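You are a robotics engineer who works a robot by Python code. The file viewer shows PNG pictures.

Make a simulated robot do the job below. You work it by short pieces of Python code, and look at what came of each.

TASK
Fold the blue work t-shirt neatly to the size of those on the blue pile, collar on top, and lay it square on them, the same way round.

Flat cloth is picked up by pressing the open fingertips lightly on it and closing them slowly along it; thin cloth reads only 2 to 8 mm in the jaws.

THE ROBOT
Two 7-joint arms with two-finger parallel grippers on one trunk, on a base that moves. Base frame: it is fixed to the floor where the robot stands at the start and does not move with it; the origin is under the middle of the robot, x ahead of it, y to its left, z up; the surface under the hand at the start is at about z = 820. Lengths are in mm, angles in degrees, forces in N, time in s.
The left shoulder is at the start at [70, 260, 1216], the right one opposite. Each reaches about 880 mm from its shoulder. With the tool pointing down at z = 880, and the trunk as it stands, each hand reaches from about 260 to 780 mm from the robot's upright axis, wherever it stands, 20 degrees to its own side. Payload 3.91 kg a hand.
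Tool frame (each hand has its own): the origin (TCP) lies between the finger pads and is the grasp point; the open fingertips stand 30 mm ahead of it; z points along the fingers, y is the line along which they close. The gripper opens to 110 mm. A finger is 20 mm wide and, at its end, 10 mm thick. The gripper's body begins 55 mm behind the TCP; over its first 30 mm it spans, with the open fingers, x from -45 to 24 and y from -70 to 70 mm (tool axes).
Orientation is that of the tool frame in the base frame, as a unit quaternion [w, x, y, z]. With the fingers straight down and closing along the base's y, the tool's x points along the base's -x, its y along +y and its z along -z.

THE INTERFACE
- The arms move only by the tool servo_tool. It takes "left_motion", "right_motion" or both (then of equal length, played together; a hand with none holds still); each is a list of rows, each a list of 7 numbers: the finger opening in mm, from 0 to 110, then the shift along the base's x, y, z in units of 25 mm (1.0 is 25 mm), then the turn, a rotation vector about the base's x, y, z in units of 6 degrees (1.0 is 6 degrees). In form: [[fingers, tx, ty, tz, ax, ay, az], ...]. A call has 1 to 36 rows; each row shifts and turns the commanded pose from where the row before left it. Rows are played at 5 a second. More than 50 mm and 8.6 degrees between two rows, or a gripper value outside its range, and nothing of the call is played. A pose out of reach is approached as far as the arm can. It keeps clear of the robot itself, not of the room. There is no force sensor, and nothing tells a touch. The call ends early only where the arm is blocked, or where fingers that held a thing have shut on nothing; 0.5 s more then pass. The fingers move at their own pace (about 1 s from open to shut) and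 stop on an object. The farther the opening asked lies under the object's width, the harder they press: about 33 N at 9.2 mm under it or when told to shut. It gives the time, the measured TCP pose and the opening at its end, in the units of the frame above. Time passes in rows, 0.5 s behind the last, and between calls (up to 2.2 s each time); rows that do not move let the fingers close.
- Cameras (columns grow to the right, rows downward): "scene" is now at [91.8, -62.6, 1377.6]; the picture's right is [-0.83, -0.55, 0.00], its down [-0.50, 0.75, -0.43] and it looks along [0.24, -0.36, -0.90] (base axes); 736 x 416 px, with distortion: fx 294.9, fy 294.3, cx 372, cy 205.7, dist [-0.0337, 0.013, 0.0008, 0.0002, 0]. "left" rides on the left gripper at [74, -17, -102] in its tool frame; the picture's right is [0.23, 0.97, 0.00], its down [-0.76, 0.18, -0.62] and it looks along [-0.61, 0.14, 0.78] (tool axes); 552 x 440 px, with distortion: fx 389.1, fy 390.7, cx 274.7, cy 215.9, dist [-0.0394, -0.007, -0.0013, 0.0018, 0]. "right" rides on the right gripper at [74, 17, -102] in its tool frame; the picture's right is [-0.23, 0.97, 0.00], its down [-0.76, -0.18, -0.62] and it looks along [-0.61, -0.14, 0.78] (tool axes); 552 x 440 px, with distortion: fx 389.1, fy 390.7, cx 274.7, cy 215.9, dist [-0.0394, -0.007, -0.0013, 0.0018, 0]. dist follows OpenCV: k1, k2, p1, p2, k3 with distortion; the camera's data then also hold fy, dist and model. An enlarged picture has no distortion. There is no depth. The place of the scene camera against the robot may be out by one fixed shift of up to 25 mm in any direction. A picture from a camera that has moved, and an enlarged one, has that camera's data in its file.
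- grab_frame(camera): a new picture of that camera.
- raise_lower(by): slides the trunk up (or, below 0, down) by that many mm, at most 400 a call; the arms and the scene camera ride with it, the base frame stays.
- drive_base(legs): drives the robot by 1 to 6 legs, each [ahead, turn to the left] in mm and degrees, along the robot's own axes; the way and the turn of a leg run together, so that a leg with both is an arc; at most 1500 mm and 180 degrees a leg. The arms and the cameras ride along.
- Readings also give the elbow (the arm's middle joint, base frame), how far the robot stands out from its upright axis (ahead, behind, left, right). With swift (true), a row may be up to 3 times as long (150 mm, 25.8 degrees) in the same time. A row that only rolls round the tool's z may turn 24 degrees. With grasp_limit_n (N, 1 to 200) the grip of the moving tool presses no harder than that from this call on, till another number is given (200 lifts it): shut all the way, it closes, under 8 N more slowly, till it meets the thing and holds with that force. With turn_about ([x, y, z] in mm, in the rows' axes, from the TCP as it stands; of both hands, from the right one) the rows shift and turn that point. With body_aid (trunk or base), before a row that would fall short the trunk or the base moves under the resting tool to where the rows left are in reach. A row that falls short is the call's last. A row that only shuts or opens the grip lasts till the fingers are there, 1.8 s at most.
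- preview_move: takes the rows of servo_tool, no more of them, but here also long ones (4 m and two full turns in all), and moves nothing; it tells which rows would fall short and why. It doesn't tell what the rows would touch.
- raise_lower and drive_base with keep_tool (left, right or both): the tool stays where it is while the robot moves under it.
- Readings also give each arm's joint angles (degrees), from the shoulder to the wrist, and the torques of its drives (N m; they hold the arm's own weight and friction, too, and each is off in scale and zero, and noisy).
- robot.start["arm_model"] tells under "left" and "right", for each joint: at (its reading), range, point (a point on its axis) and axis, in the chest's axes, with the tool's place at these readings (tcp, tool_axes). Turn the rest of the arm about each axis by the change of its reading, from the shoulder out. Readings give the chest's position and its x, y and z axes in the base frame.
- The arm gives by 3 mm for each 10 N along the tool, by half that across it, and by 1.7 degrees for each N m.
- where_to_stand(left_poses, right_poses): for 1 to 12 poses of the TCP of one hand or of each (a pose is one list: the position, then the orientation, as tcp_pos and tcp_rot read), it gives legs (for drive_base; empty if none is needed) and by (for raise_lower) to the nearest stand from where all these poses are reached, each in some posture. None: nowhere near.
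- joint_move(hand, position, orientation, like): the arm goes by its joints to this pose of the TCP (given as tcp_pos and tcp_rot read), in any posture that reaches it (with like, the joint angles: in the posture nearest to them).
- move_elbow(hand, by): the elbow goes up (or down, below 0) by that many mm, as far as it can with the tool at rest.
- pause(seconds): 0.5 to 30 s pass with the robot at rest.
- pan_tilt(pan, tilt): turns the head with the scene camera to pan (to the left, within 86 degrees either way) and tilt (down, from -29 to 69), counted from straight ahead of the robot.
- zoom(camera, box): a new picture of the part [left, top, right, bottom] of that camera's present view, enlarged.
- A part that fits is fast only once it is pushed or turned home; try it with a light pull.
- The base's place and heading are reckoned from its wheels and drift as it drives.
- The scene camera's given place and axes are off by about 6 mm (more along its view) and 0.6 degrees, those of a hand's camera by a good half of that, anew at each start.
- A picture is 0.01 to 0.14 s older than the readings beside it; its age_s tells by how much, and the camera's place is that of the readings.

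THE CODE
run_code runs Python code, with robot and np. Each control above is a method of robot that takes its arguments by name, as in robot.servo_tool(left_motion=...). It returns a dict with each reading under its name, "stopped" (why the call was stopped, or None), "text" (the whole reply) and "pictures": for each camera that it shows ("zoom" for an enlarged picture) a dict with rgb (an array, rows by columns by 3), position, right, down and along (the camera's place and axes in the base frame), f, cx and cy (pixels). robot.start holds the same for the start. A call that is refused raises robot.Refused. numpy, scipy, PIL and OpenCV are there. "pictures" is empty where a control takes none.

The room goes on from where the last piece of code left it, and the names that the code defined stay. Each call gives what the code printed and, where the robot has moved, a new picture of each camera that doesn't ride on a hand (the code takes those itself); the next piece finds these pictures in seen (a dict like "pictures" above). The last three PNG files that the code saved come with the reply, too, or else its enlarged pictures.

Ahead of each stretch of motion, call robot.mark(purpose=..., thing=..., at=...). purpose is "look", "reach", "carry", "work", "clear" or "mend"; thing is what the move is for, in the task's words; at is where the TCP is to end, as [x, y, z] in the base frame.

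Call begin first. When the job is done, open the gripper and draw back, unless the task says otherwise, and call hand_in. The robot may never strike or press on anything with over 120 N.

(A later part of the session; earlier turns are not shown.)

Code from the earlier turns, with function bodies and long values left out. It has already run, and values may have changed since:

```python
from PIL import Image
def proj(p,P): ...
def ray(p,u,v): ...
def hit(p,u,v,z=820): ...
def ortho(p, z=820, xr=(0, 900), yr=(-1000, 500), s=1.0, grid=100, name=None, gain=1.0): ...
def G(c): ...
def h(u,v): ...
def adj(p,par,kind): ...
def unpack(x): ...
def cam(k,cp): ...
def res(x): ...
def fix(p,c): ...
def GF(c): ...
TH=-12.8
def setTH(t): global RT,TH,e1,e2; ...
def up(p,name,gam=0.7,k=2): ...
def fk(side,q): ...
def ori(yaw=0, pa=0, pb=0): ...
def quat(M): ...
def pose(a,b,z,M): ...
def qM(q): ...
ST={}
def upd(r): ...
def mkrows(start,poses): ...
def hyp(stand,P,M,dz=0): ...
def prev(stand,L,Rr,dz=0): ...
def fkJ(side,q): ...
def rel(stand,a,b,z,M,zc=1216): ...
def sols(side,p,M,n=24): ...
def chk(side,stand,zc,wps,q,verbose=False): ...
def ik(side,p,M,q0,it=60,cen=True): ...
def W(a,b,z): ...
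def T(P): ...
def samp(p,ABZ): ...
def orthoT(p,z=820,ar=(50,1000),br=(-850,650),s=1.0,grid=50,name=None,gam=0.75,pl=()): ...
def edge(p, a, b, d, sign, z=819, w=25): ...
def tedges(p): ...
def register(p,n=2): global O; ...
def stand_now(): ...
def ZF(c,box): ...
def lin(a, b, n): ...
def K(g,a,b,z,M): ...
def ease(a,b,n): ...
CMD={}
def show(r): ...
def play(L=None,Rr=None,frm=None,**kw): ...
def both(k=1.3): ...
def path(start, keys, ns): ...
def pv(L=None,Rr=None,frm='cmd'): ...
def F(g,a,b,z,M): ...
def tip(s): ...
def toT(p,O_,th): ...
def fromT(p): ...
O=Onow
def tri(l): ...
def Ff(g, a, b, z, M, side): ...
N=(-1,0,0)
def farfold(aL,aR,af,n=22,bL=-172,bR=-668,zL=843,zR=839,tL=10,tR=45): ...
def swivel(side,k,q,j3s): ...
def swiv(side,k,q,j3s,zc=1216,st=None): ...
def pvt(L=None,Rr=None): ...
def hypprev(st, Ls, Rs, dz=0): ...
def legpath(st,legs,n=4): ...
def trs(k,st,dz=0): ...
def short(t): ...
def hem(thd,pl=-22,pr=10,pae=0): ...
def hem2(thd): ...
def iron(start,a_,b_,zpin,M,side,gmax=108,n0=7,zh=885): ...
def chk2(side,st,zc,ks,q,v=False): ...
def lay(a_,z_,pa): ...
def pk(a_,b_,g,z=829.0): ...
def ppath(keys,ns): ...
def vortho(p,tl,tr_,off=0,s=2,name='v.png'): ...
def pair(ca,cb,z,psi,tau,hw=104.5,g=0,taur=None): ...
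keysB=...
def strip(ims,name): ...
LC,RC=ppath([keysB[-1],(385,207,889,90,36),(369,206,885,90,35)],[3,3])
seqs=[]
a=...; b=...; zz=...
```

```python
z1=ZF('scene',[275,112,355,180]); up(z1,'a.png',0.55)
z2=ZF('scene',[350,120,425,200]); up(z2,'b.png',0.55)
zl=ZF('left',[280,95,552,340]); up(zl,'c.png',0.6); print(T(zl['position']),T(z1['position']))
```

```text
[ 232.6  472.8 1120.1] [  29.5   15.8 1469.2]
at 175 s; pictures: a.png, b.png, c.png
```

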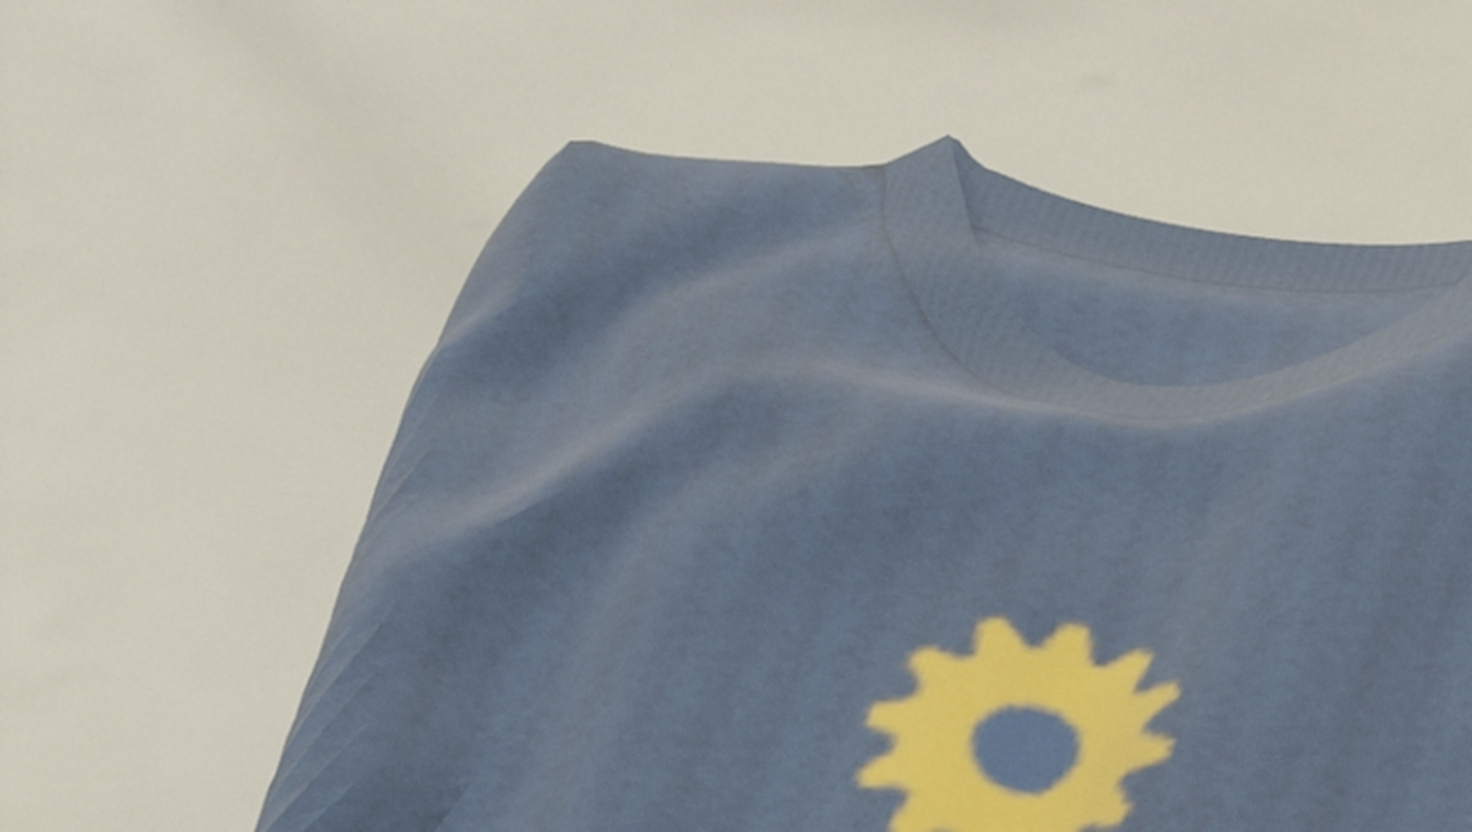

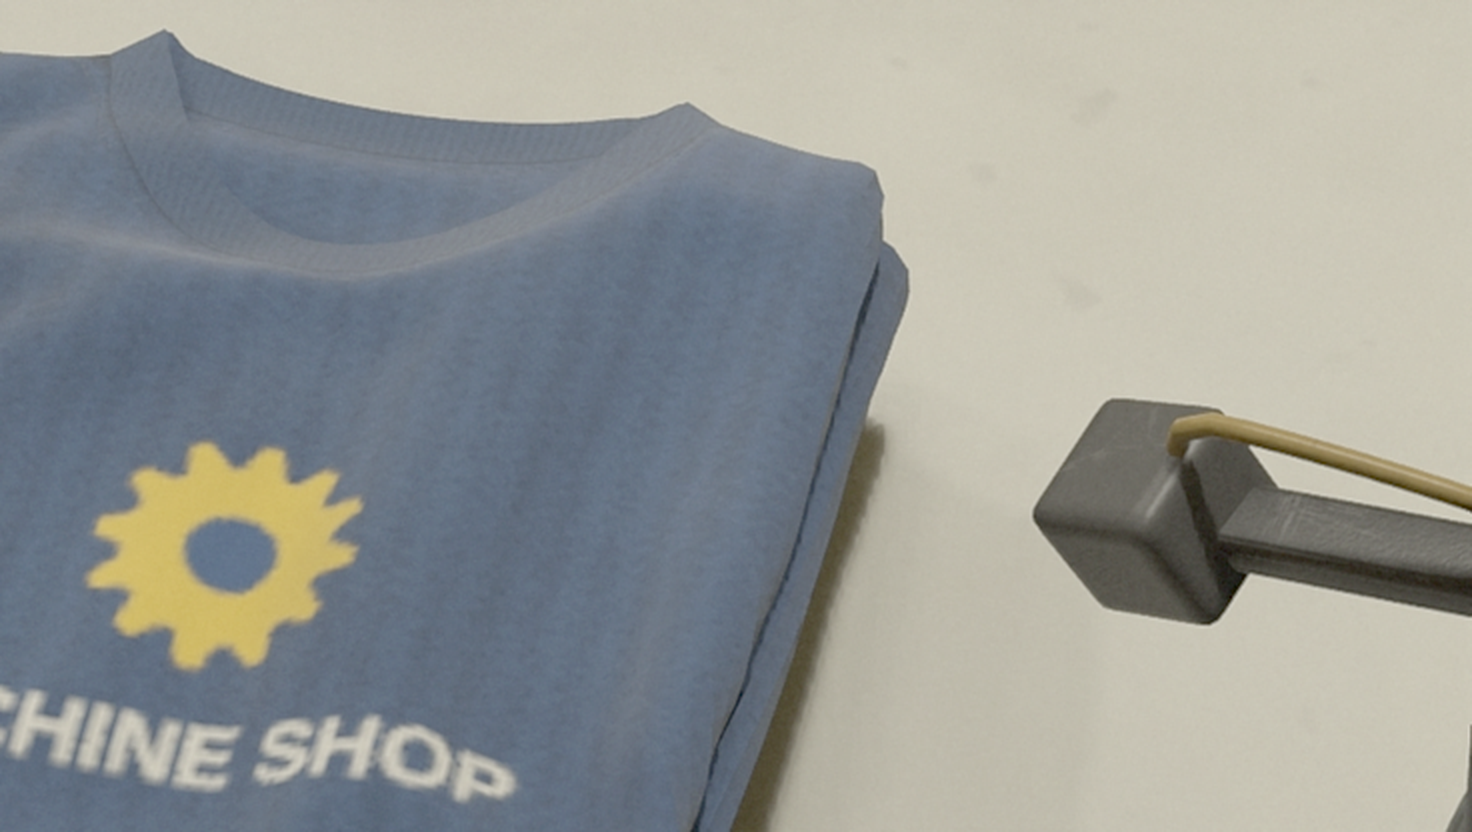

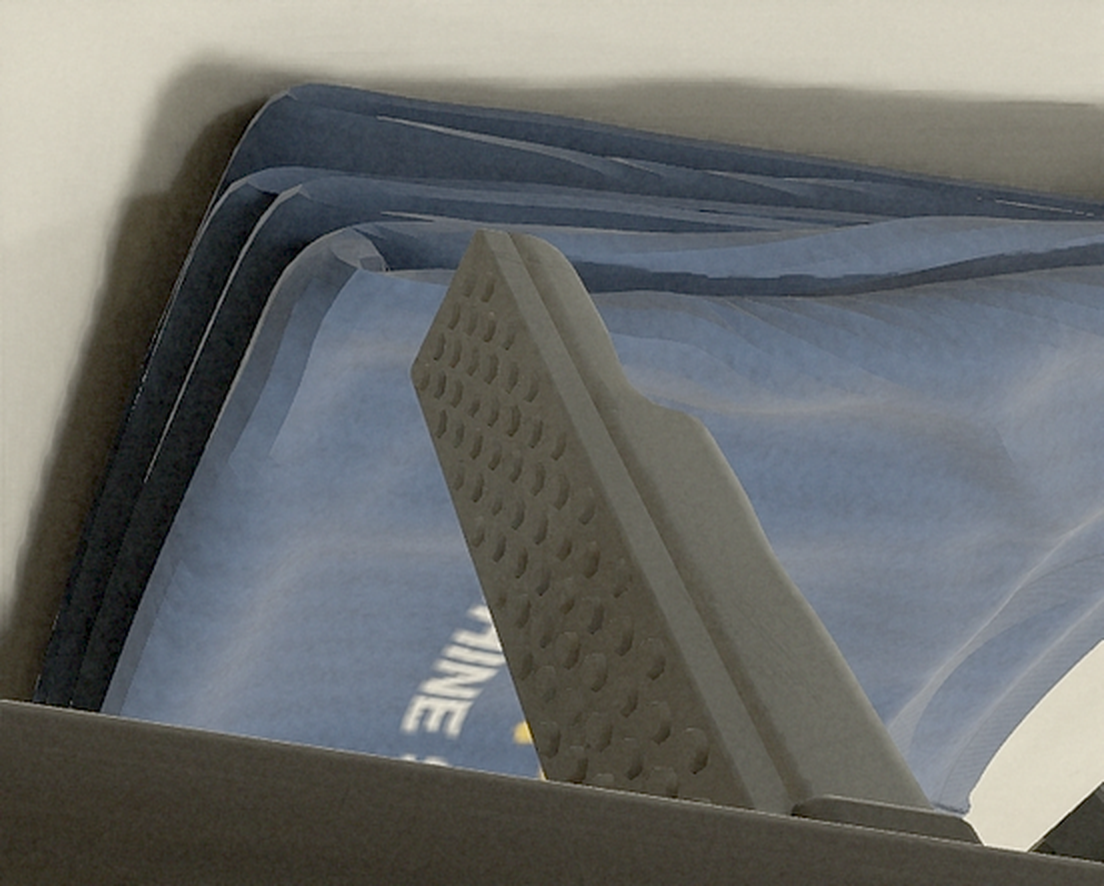

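```python
full=GF('left')
strip([orthoT(p_,z=z_,ar=(330,730),br=(180,400),s=1.7,grid=20,gam=0.55) for z_ in (885,905) for p_ in (zz,full)],'a.png')
print(tri([(toT(zz,O,TH),h(717,485)),(toT(zl,O,TH),h(432,717))]))
print(tri([(toT(zz,O,TH),h(959,158)),(toT(zl,O,TH),h(968,808))]))
```

```text
(array([449.3, 190.6, 892.5]), [np.float64(1.0), np.float64(1.8)])
(array([717.6, 120.1, 879.7]), [np.float64(0.2), np.float64(0.3)])
at 175 s; pictures: a.png
```

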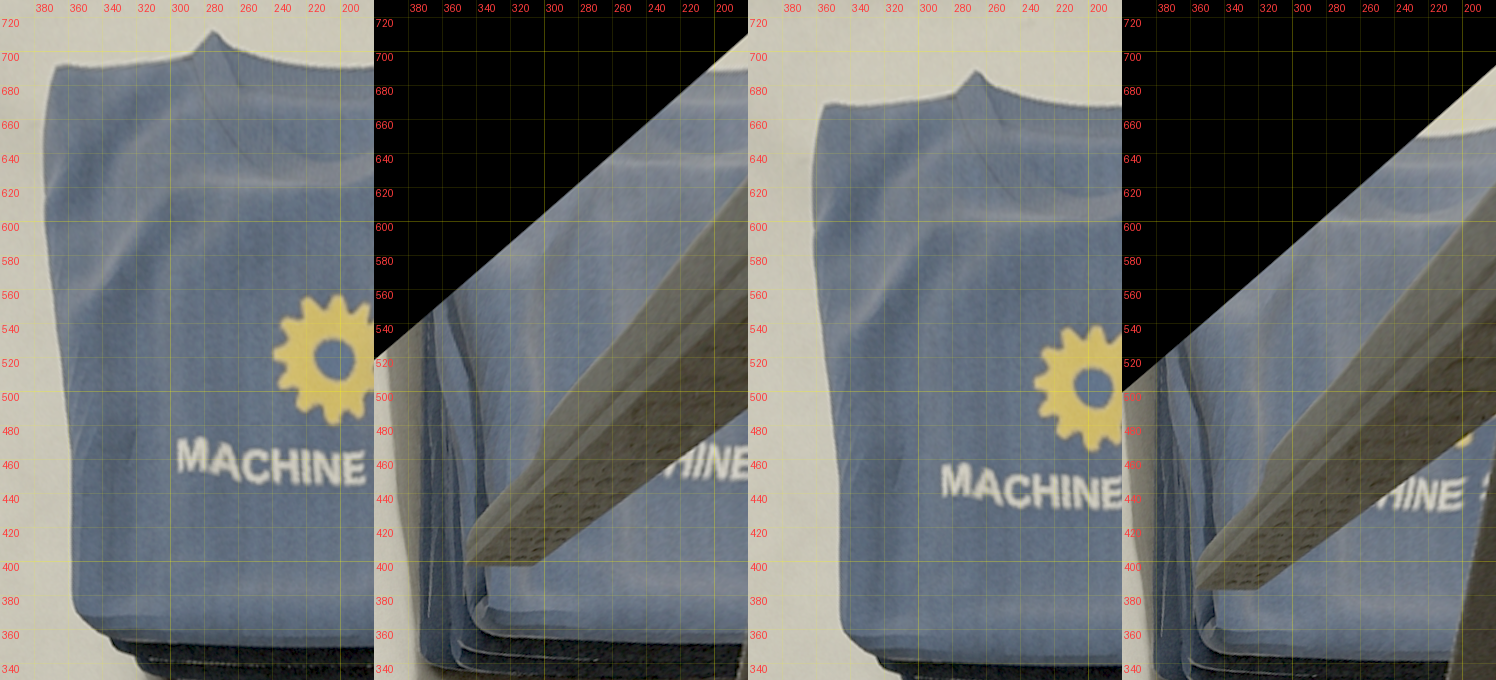

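```python
def side(sgn,bface,z,a_=662,pa=50,g=100):
    # back of the inner finger at bface; sgn +1 for the left hand
    return F(g,a_,bface+sgn*(g/2+10),z,ori(180,pa))
L=path(CMD['left'],[side(1,395,950,560,40),side(1,388,888)],[11,5]); Rr=path(CMD['right'],[side(-1,10,950,580,40),side(-1,28,880)],[11,5])
Lp=path(L[-1],[side(1,352,888)],[6]); Rp=path(Rr[-1],[side(-1,58,887),side(-1,74,888)],[4,2])
sn=stand_now(); print(chk2('left',tuple(sn[:3]),sn[3],L[3::4]+Lp[-1:],ST['r']['left_joint angles']),'|',chk2('right',tuple(sn[:3]),sn[3],Rr[3::4]+Rp[-1:],ST['r']['right_joint angles']))
print(max(np.linalg.norm(x[4:]) for x in mkrows(CMD['left'],L))*6,max(np.linalg.norm(x[4:]) for x in mkrows(CMD['right'],Rr))*6)
pv(L+Lp,Rr+Rp)
```

```text
0/19 0/28 0/45 0/30 0/36 | 0/20 0/20 0/21 0/41 0/35
8.530996883296218 8.530996883296218
every row is in reach
at 175 s; pictures: scene
```

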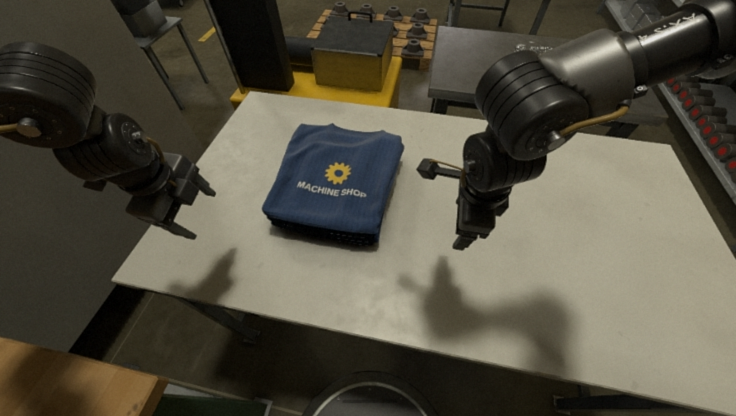

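```python
L=path(CMD['left'],[side(1,395,950,560,40),side(1,388,888)],[12,5]); Rr=path(CMD['right'],[side(-1,10,950,580,40),side(-1,28,880)],[12,5])
robot.mark(purpose="reach",thing="shoulders of the folded blue work t-shirt",at=[float(v) for v in L[-1][1]])
r=play(L,Rr,frm='cmd'); a,b=both()
print(T(a['position']),T(b['position']))
strip([orthoT(a,z=890,ar=(540,740),br=(280,440),s=3.5,grid=10,gam=0.6),orthoT(b,z=885,ar=(540,740),br=(-20,140),s=3.5,grid=10,gam=0.6)],'a.png')
```

```text
t 179.0 stopped None
left [637.8 448.  907.5] cmd [639.  448.  907.3] grip 101.1 dir [0.77, -0.0, -0.64] q [76.7, 18.7, -120.7, 34.8, -9.8, 2.7, -66.2] tq [26.23, 1.43, 3.79, -2.7, 1.58, -0.45, -0.04]
right [637.7 -31.8 900.2] cmd [639.  -32.  899.3] grip 98.2 dir [0.77, -0.0, -0.64] q [83.6, 10.5, -123.9, 66.9, -37.1, -40.0, -23.9] tq [28.4, -0.46, 5.94, -1.2, 0.41, -0.87, 0.08]
stand [-121.3   -7.4   11.4 1282.7]
["left joints allow a turn about the tool's z of: [130.0, -360.0]", "right joints allow a turn about the tool's z of: [340.0, -170.0]"]
[ 608.5  466.7 1026.1] [ 611.5  -47.6 1020. ]
at 179 s; pictures: scene, hands.png, a.png
```

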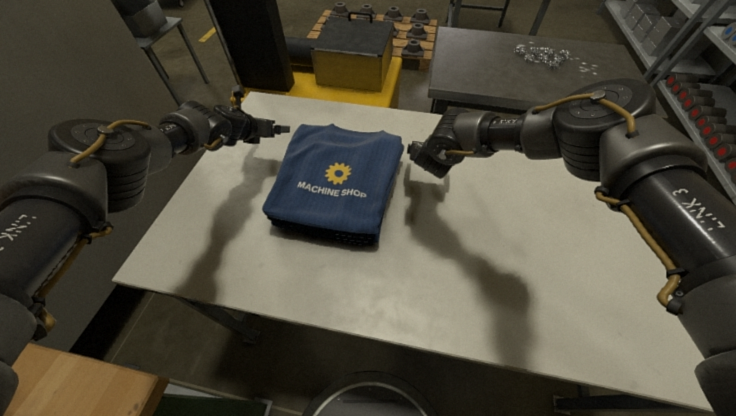

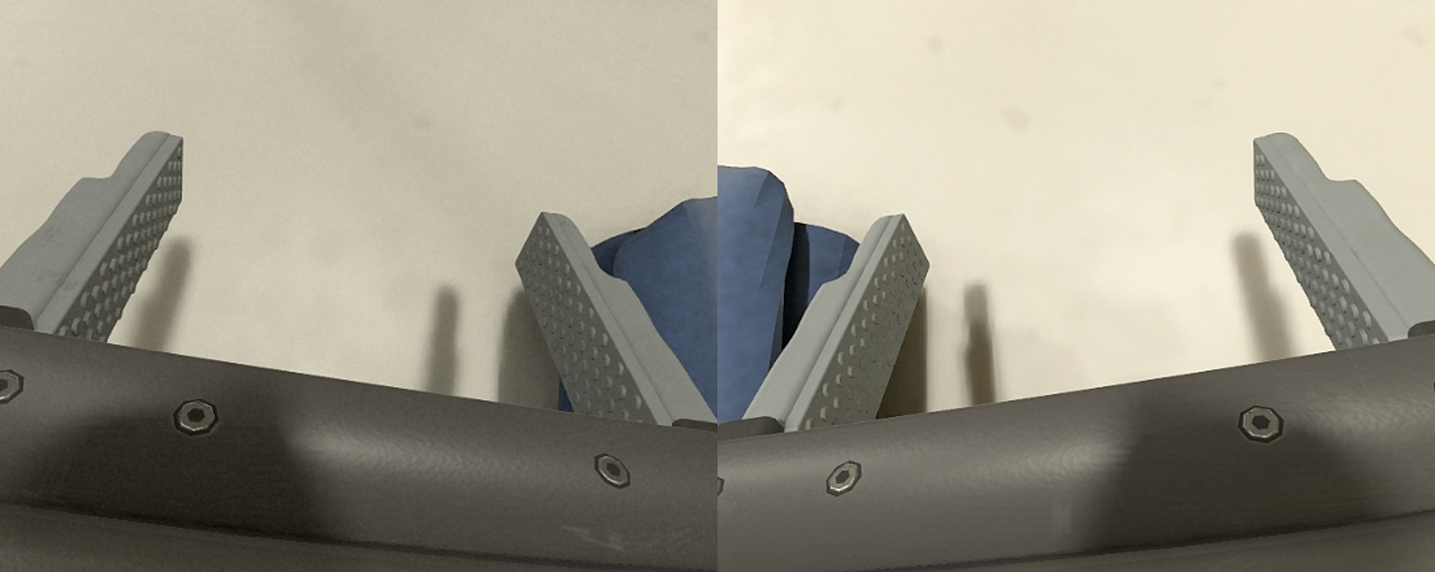

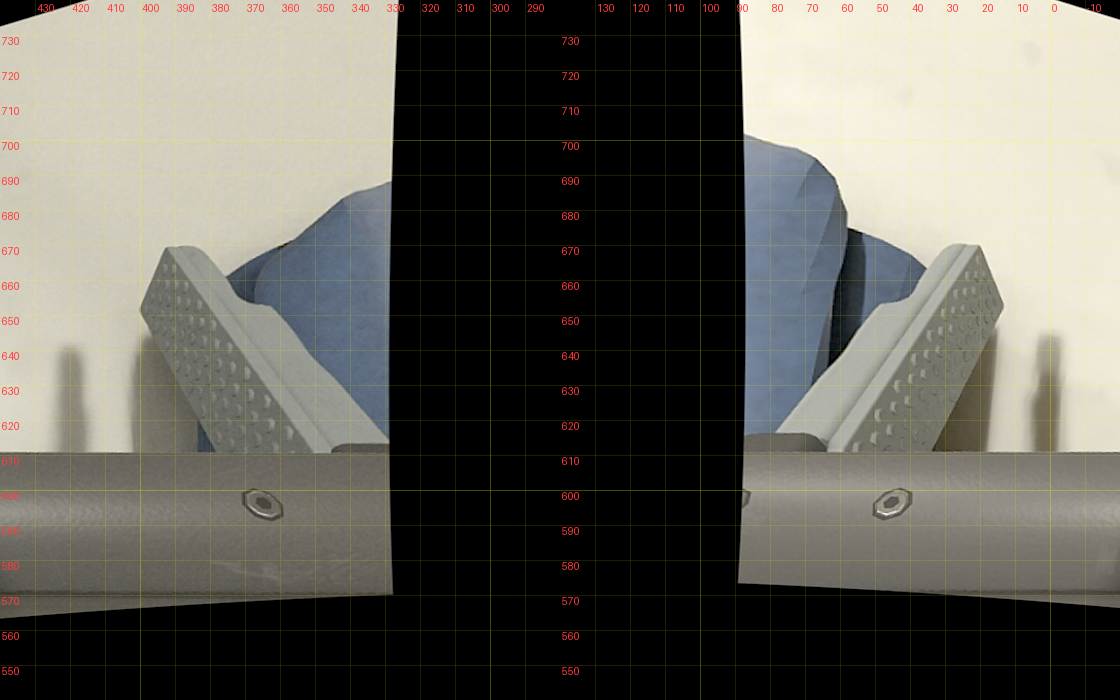

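```python
L=path(CMD['left'],[side(1,390,863,648),side(1,367,864,648),side(1,358,884,648),side(1,349,889,648)],[3,4,3,3]); Rr=path(CMD['right'],[side(-1,28,861,648),side(-1,56,862,648),side(-1,66,884,648),side(-1,77,889,648)],[3,4,3,3])
L+=[L[-1]]*2; Rr+=[Rr[-1]]*2
L+=path(L[-1],[side(1,392,892,648)],[5]); Rr+=path(Rr[-1],[side(-1,30,892,648)],[5])
if pv(L,Rr):
    robot.mark(purpose="work",thing="folded blue work t-shirt, squared on the blue pile",at=[float(v) for v in L[-1][1]])
    r=play(L,Rr,frm='cmd'); a,b=both()
    zz=ZF('scene',[240,100,440,260]); up(zz,'z.png',0.55); orthoT(zz,z=892,ar=(300,780),br=(0,430),s=2,grid=20,name='c.png',gam=0.55)
```

```text
every row is in reach
t 183.5 stopped None
left [624.4 452.3 911.2] cmd [625.  452.  911.3] grip 101.1 dir [0.77, -0.0, -0.64] q [78.3, 23.0, -119.7, 43.4, -10.1, -1.7, -67.3] tq [25.27, 0.79, 4.45, -2.27, 1.41, -0.45, 0.02]
right [624.2 -29.9 911.5] cmd [625.  -30.  911.3] grip 98.2 dir [0.76, -0.0, -0.64] q [85.0, 11.5, -122.6, 71.9, -40.5, -42.6, -21.1] tq [27.47, -0.5, 6.12, -1.52, 0.25, -0.84, 0.03]
stand [-120.4   -7.5   11.4 1283. ]
["left joints allow a turn about the tool's z of: [120.0, -360.0]", "right joints allow a turn about the tool's z of: [350.0, -170.0]"]
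at 183 s; pictures: scene, hands.png, z.png, c.png
```

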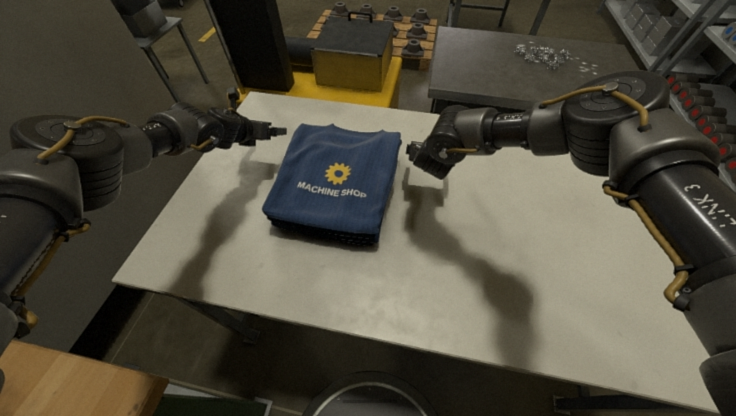

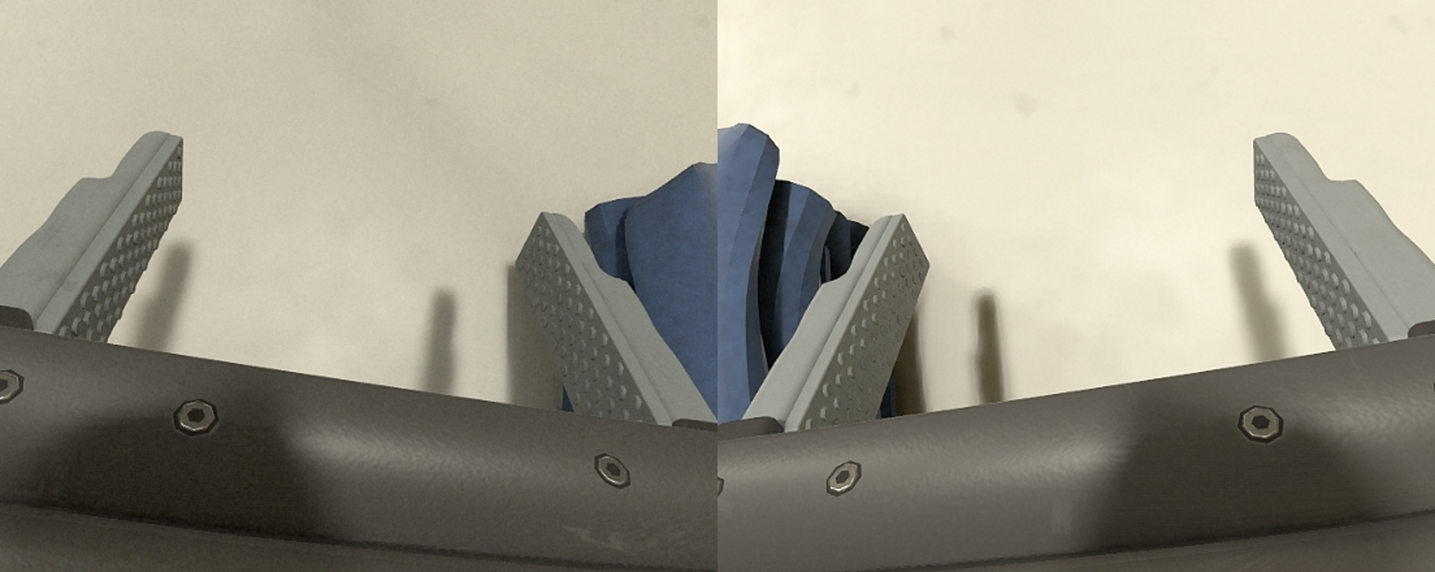

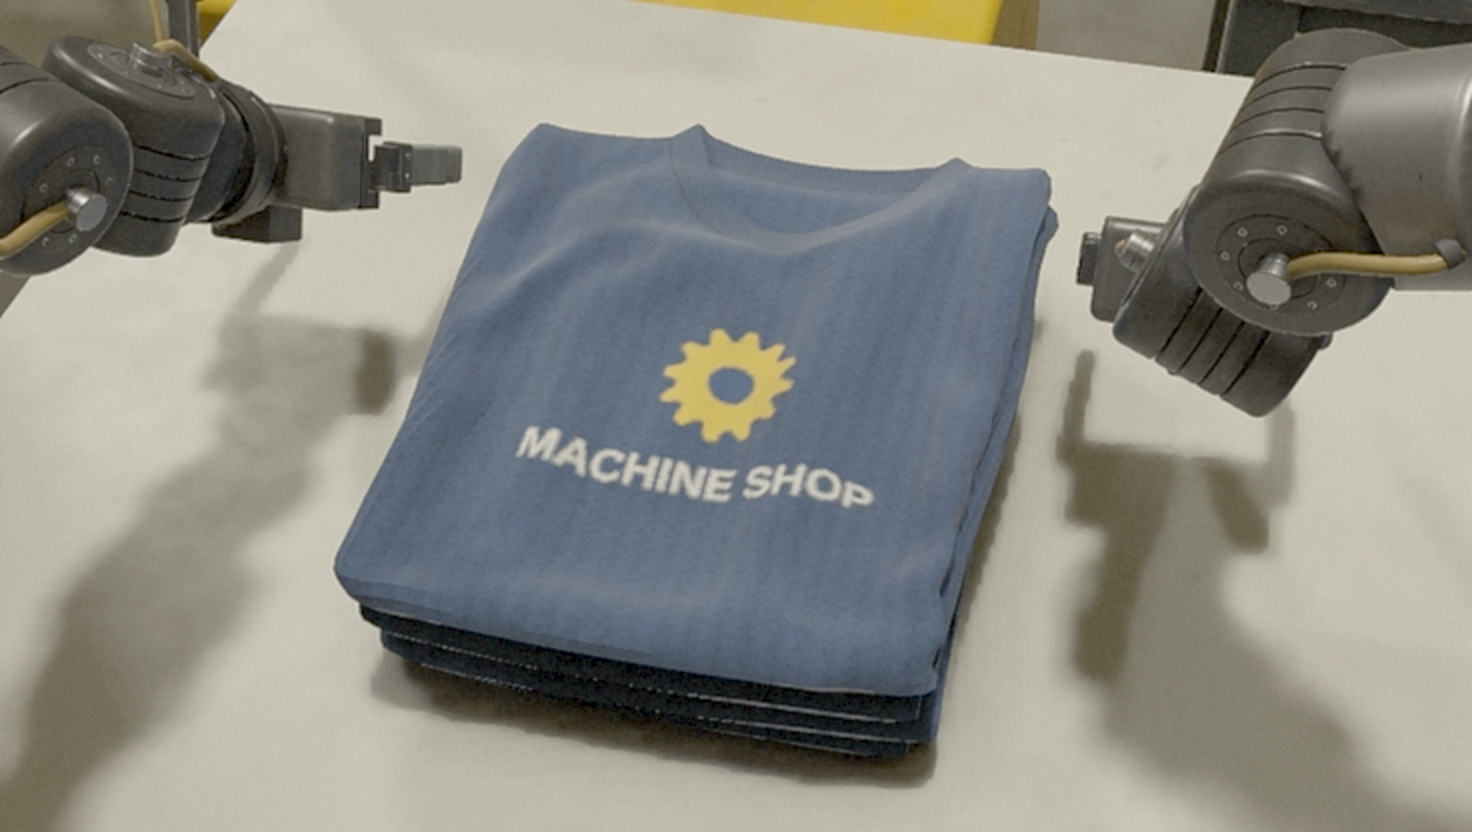

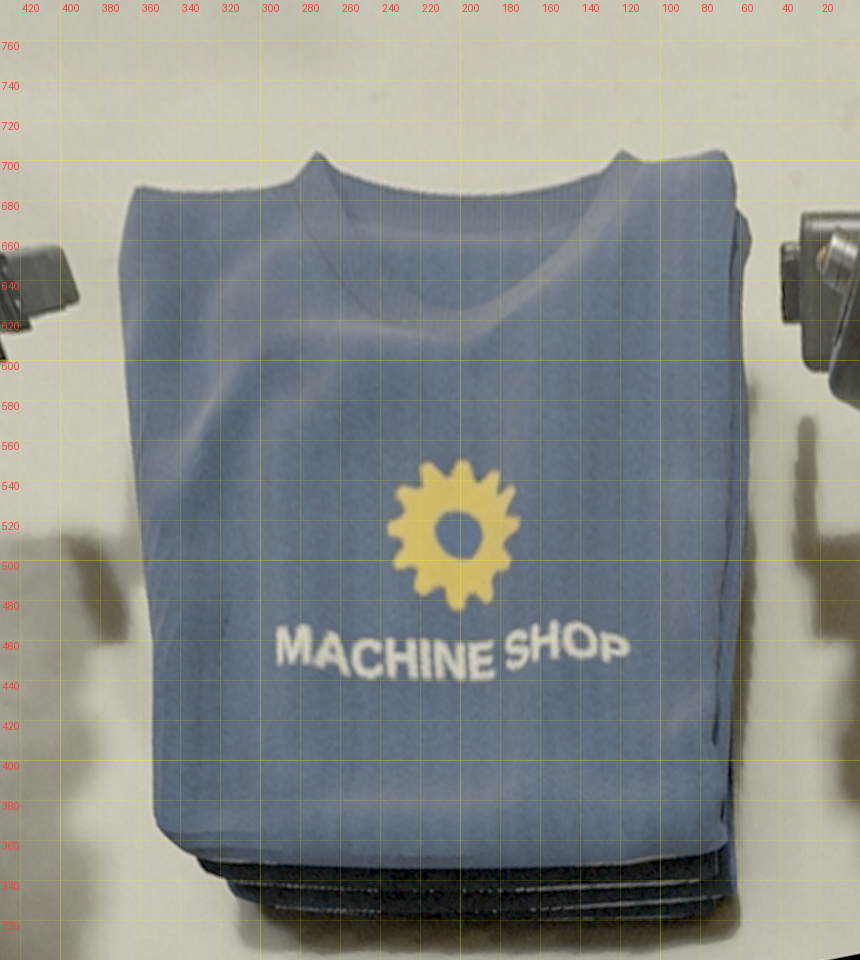

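```python
p=ZF('scene',[240,100,440,260])
up(p,'z.png',0.55)
orthoT(p,z=892,ar=(300,780),br=(0,430),s=2,grid=20,name='c.png',gam=0.55)
q=GF('scene'); up(q,'s.png',0.7)
print(CMD)
```

```text
{'left': (np.float64(100.0), array([696.2, 311.1, 911.3]), array([[ 0.6, -0.2,  0.7],
       [-0.1, -1. , -0.2],
       [ 0.8, -0. , -0.6]])), 'right': (np.float64(100.0), array([ 594.7, -160.1,  911.3]), array([[ 0.6, -0.2,  0.7],
       [-0.1, -1. , -0.2],
       [ 0.8, -0. , -0.6]]))}
at 183 s; pictures: z.png, c.png, s.png
```

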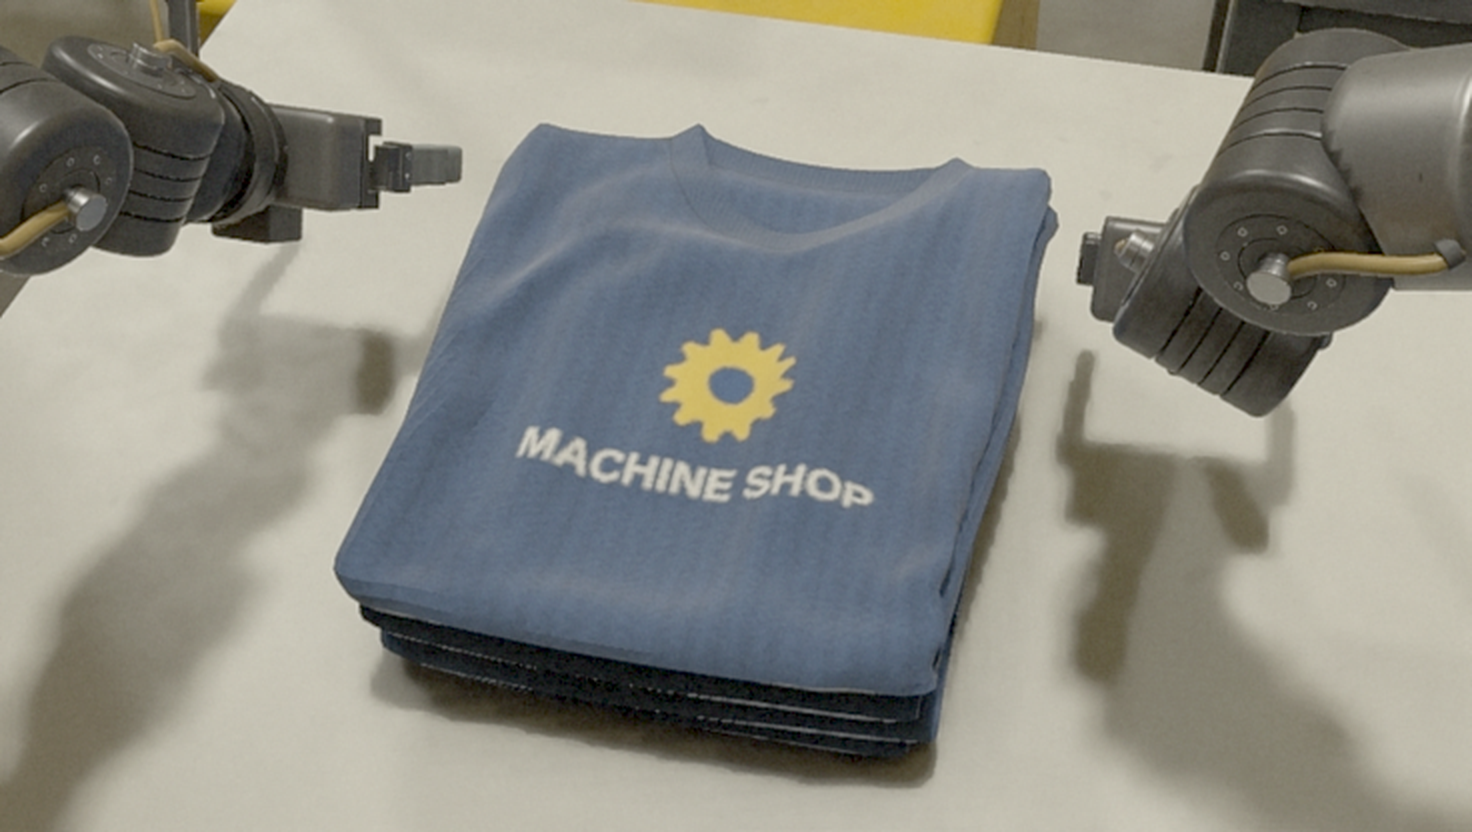

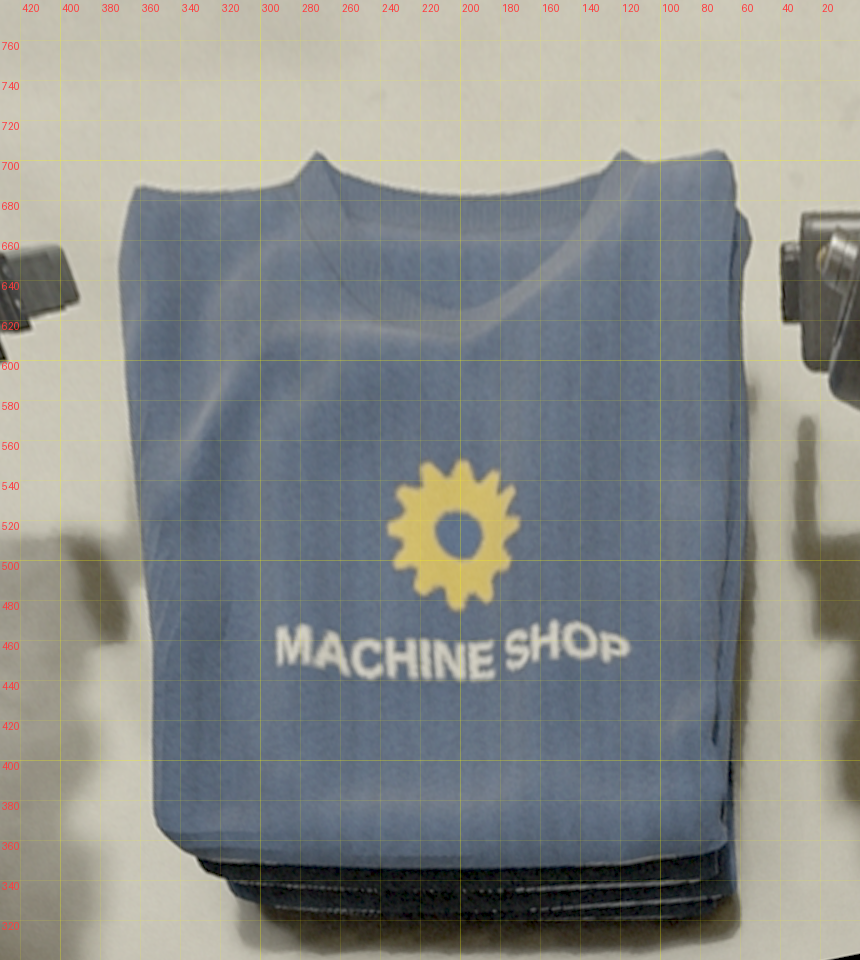

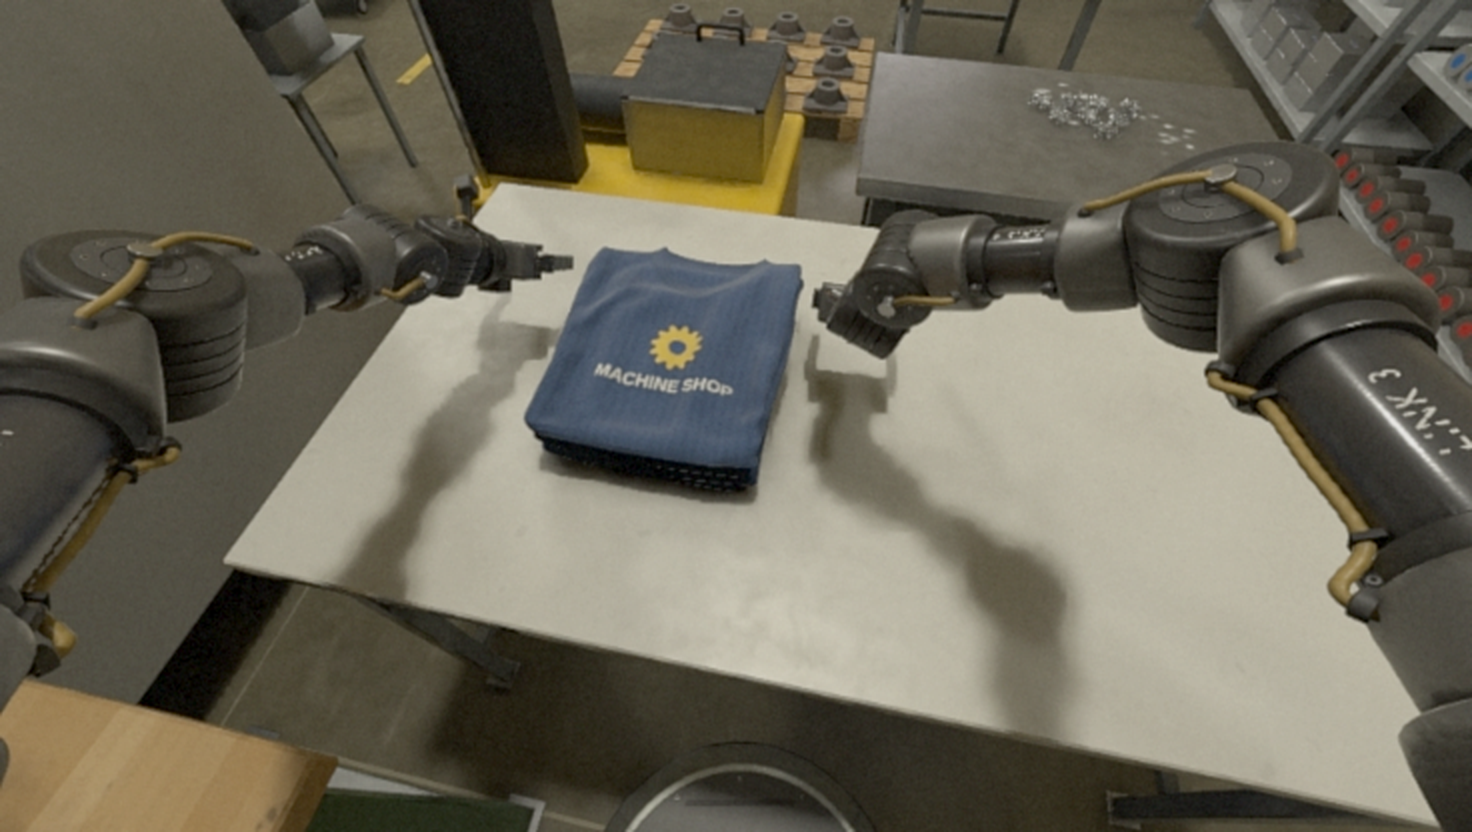

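```python
kl=side(1,430,1000,480,35); kr=side(-1,-60,1000,480,35)
L=ease(CMD['left'],kl,8); Rr=ease(CMD['right'],kr,8)
print(T(kl[1]),T(kr[1]))
if pv(L,Rr):
    robot.mark(purpose="clear",thing="blue work t-shirt",at=[float(x) for x in kr[1]])
    play(L,Rr)
    p=ZF('scene',[240,100,440,260])
    up(p,'z.png',0.55)
    orthoT(p,z=892,ar=(300,780),br=(0,430),s=2,grid=20,name='c.png',gam=0.55)
    hb=both()
```

```text
[ 462.8  490.  1024.6] [ 462.8 -120.  1024.6]
every row is in reach
t 185.5 stopped None
left [ 462.   490.6 1024.7] cmd [ 462.8  490.  1024.6] grip 101.1 dir [0.57, 0.0, -0.82] q [103.9, 47.9, -123.0, 90.9, -37.5, -9.4, -58.9] tq [20.69, -3.16, 7.59, -1.47, 0.92, -0.3, 0.05]
right [ 463.1 -120.1 1025.3] cmd [ 462.8 -120.  1024.6] grip 98.2 dir [0.58, 0.0, -0.81] q [106.3, 25.2, -121.4, 120.8, -70.8, -33.6, 15.6] tq [22.15, -1.33, 6.42, -0.67, -0.41, -0.55, -0.01]
stand [-120.8   -7.4   11.4 1282. ]
["left joints allow a turn about the tool's z of: [120.0, -250.0]", "right joints allow a turn about the tool's z of: [150.0, -190.0]"]
at 186 s; pictures: scene, z.png, c.png, hands.png
```

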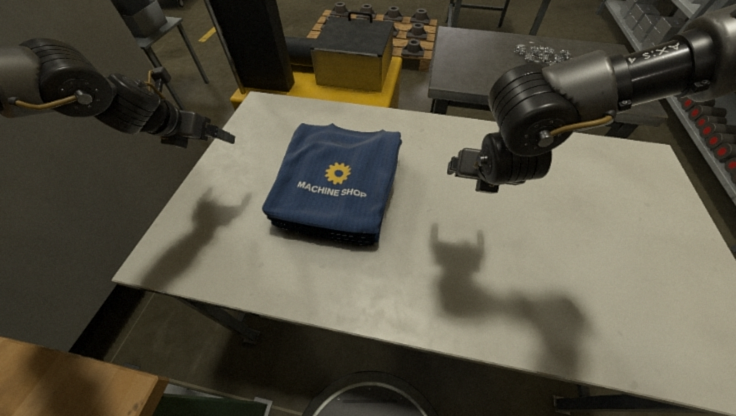

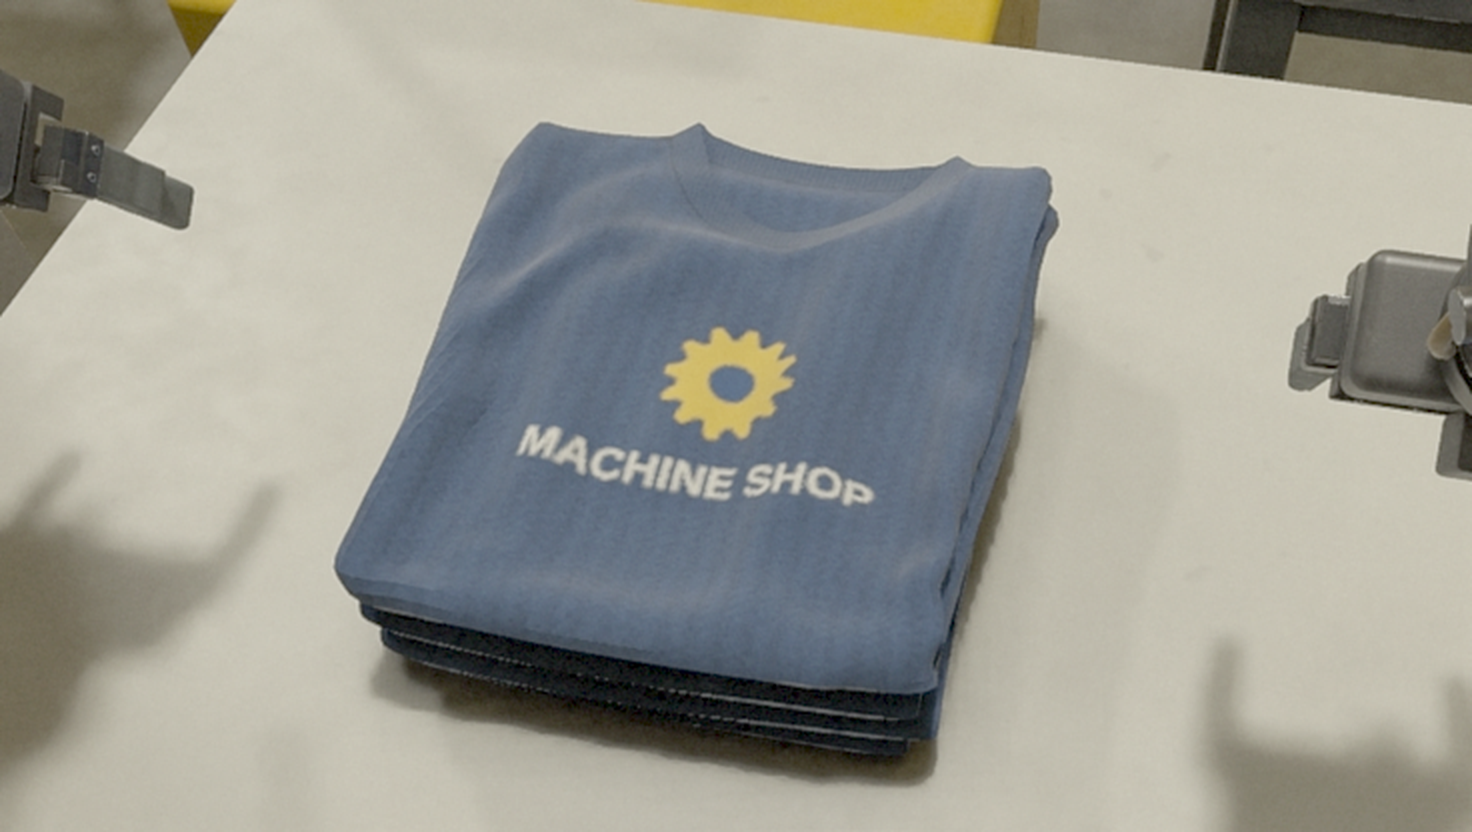

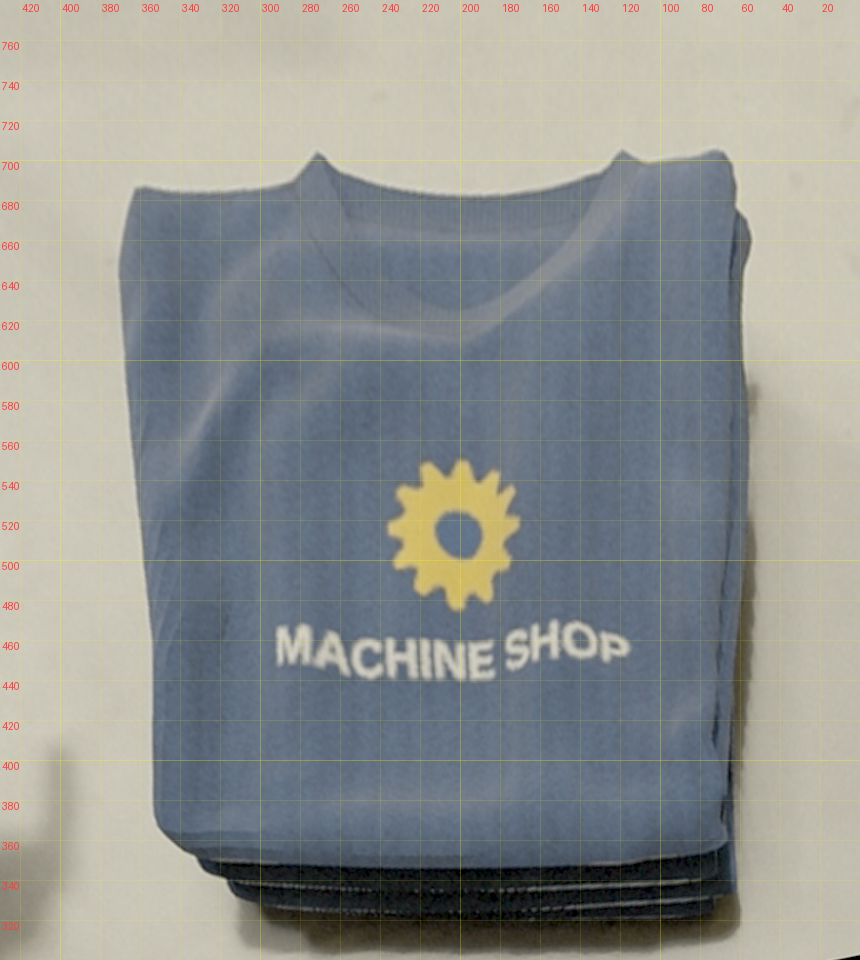

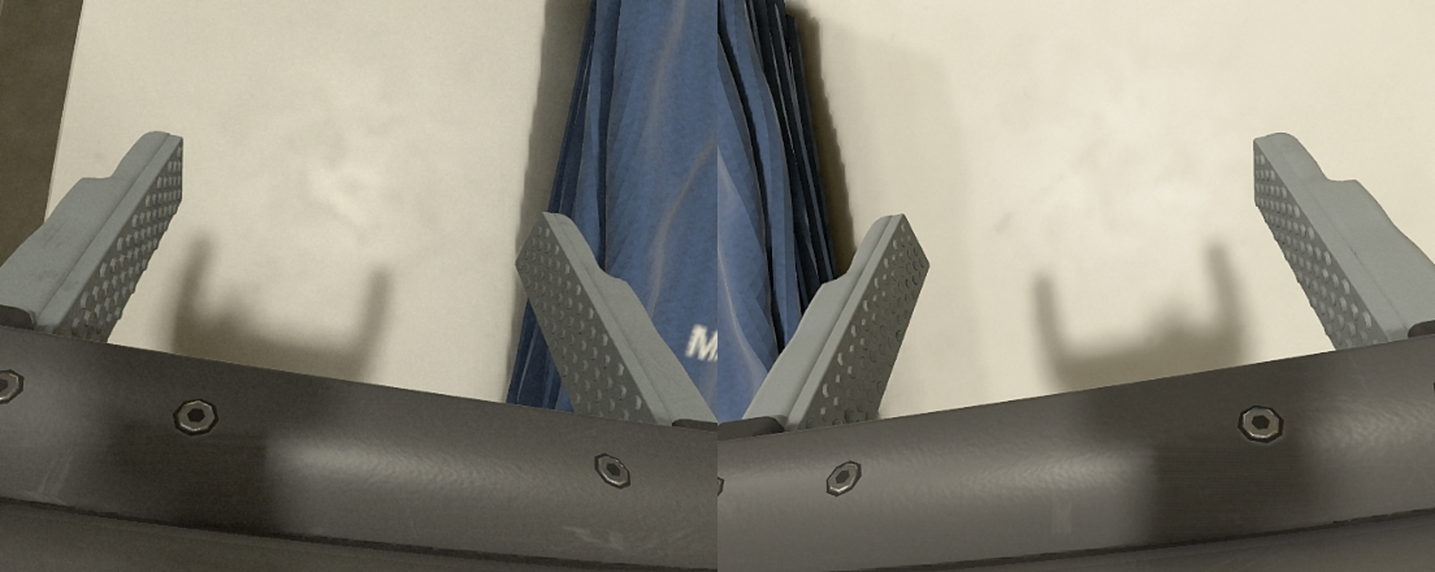

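Request:
hand_in()

```text
Handed in.
```

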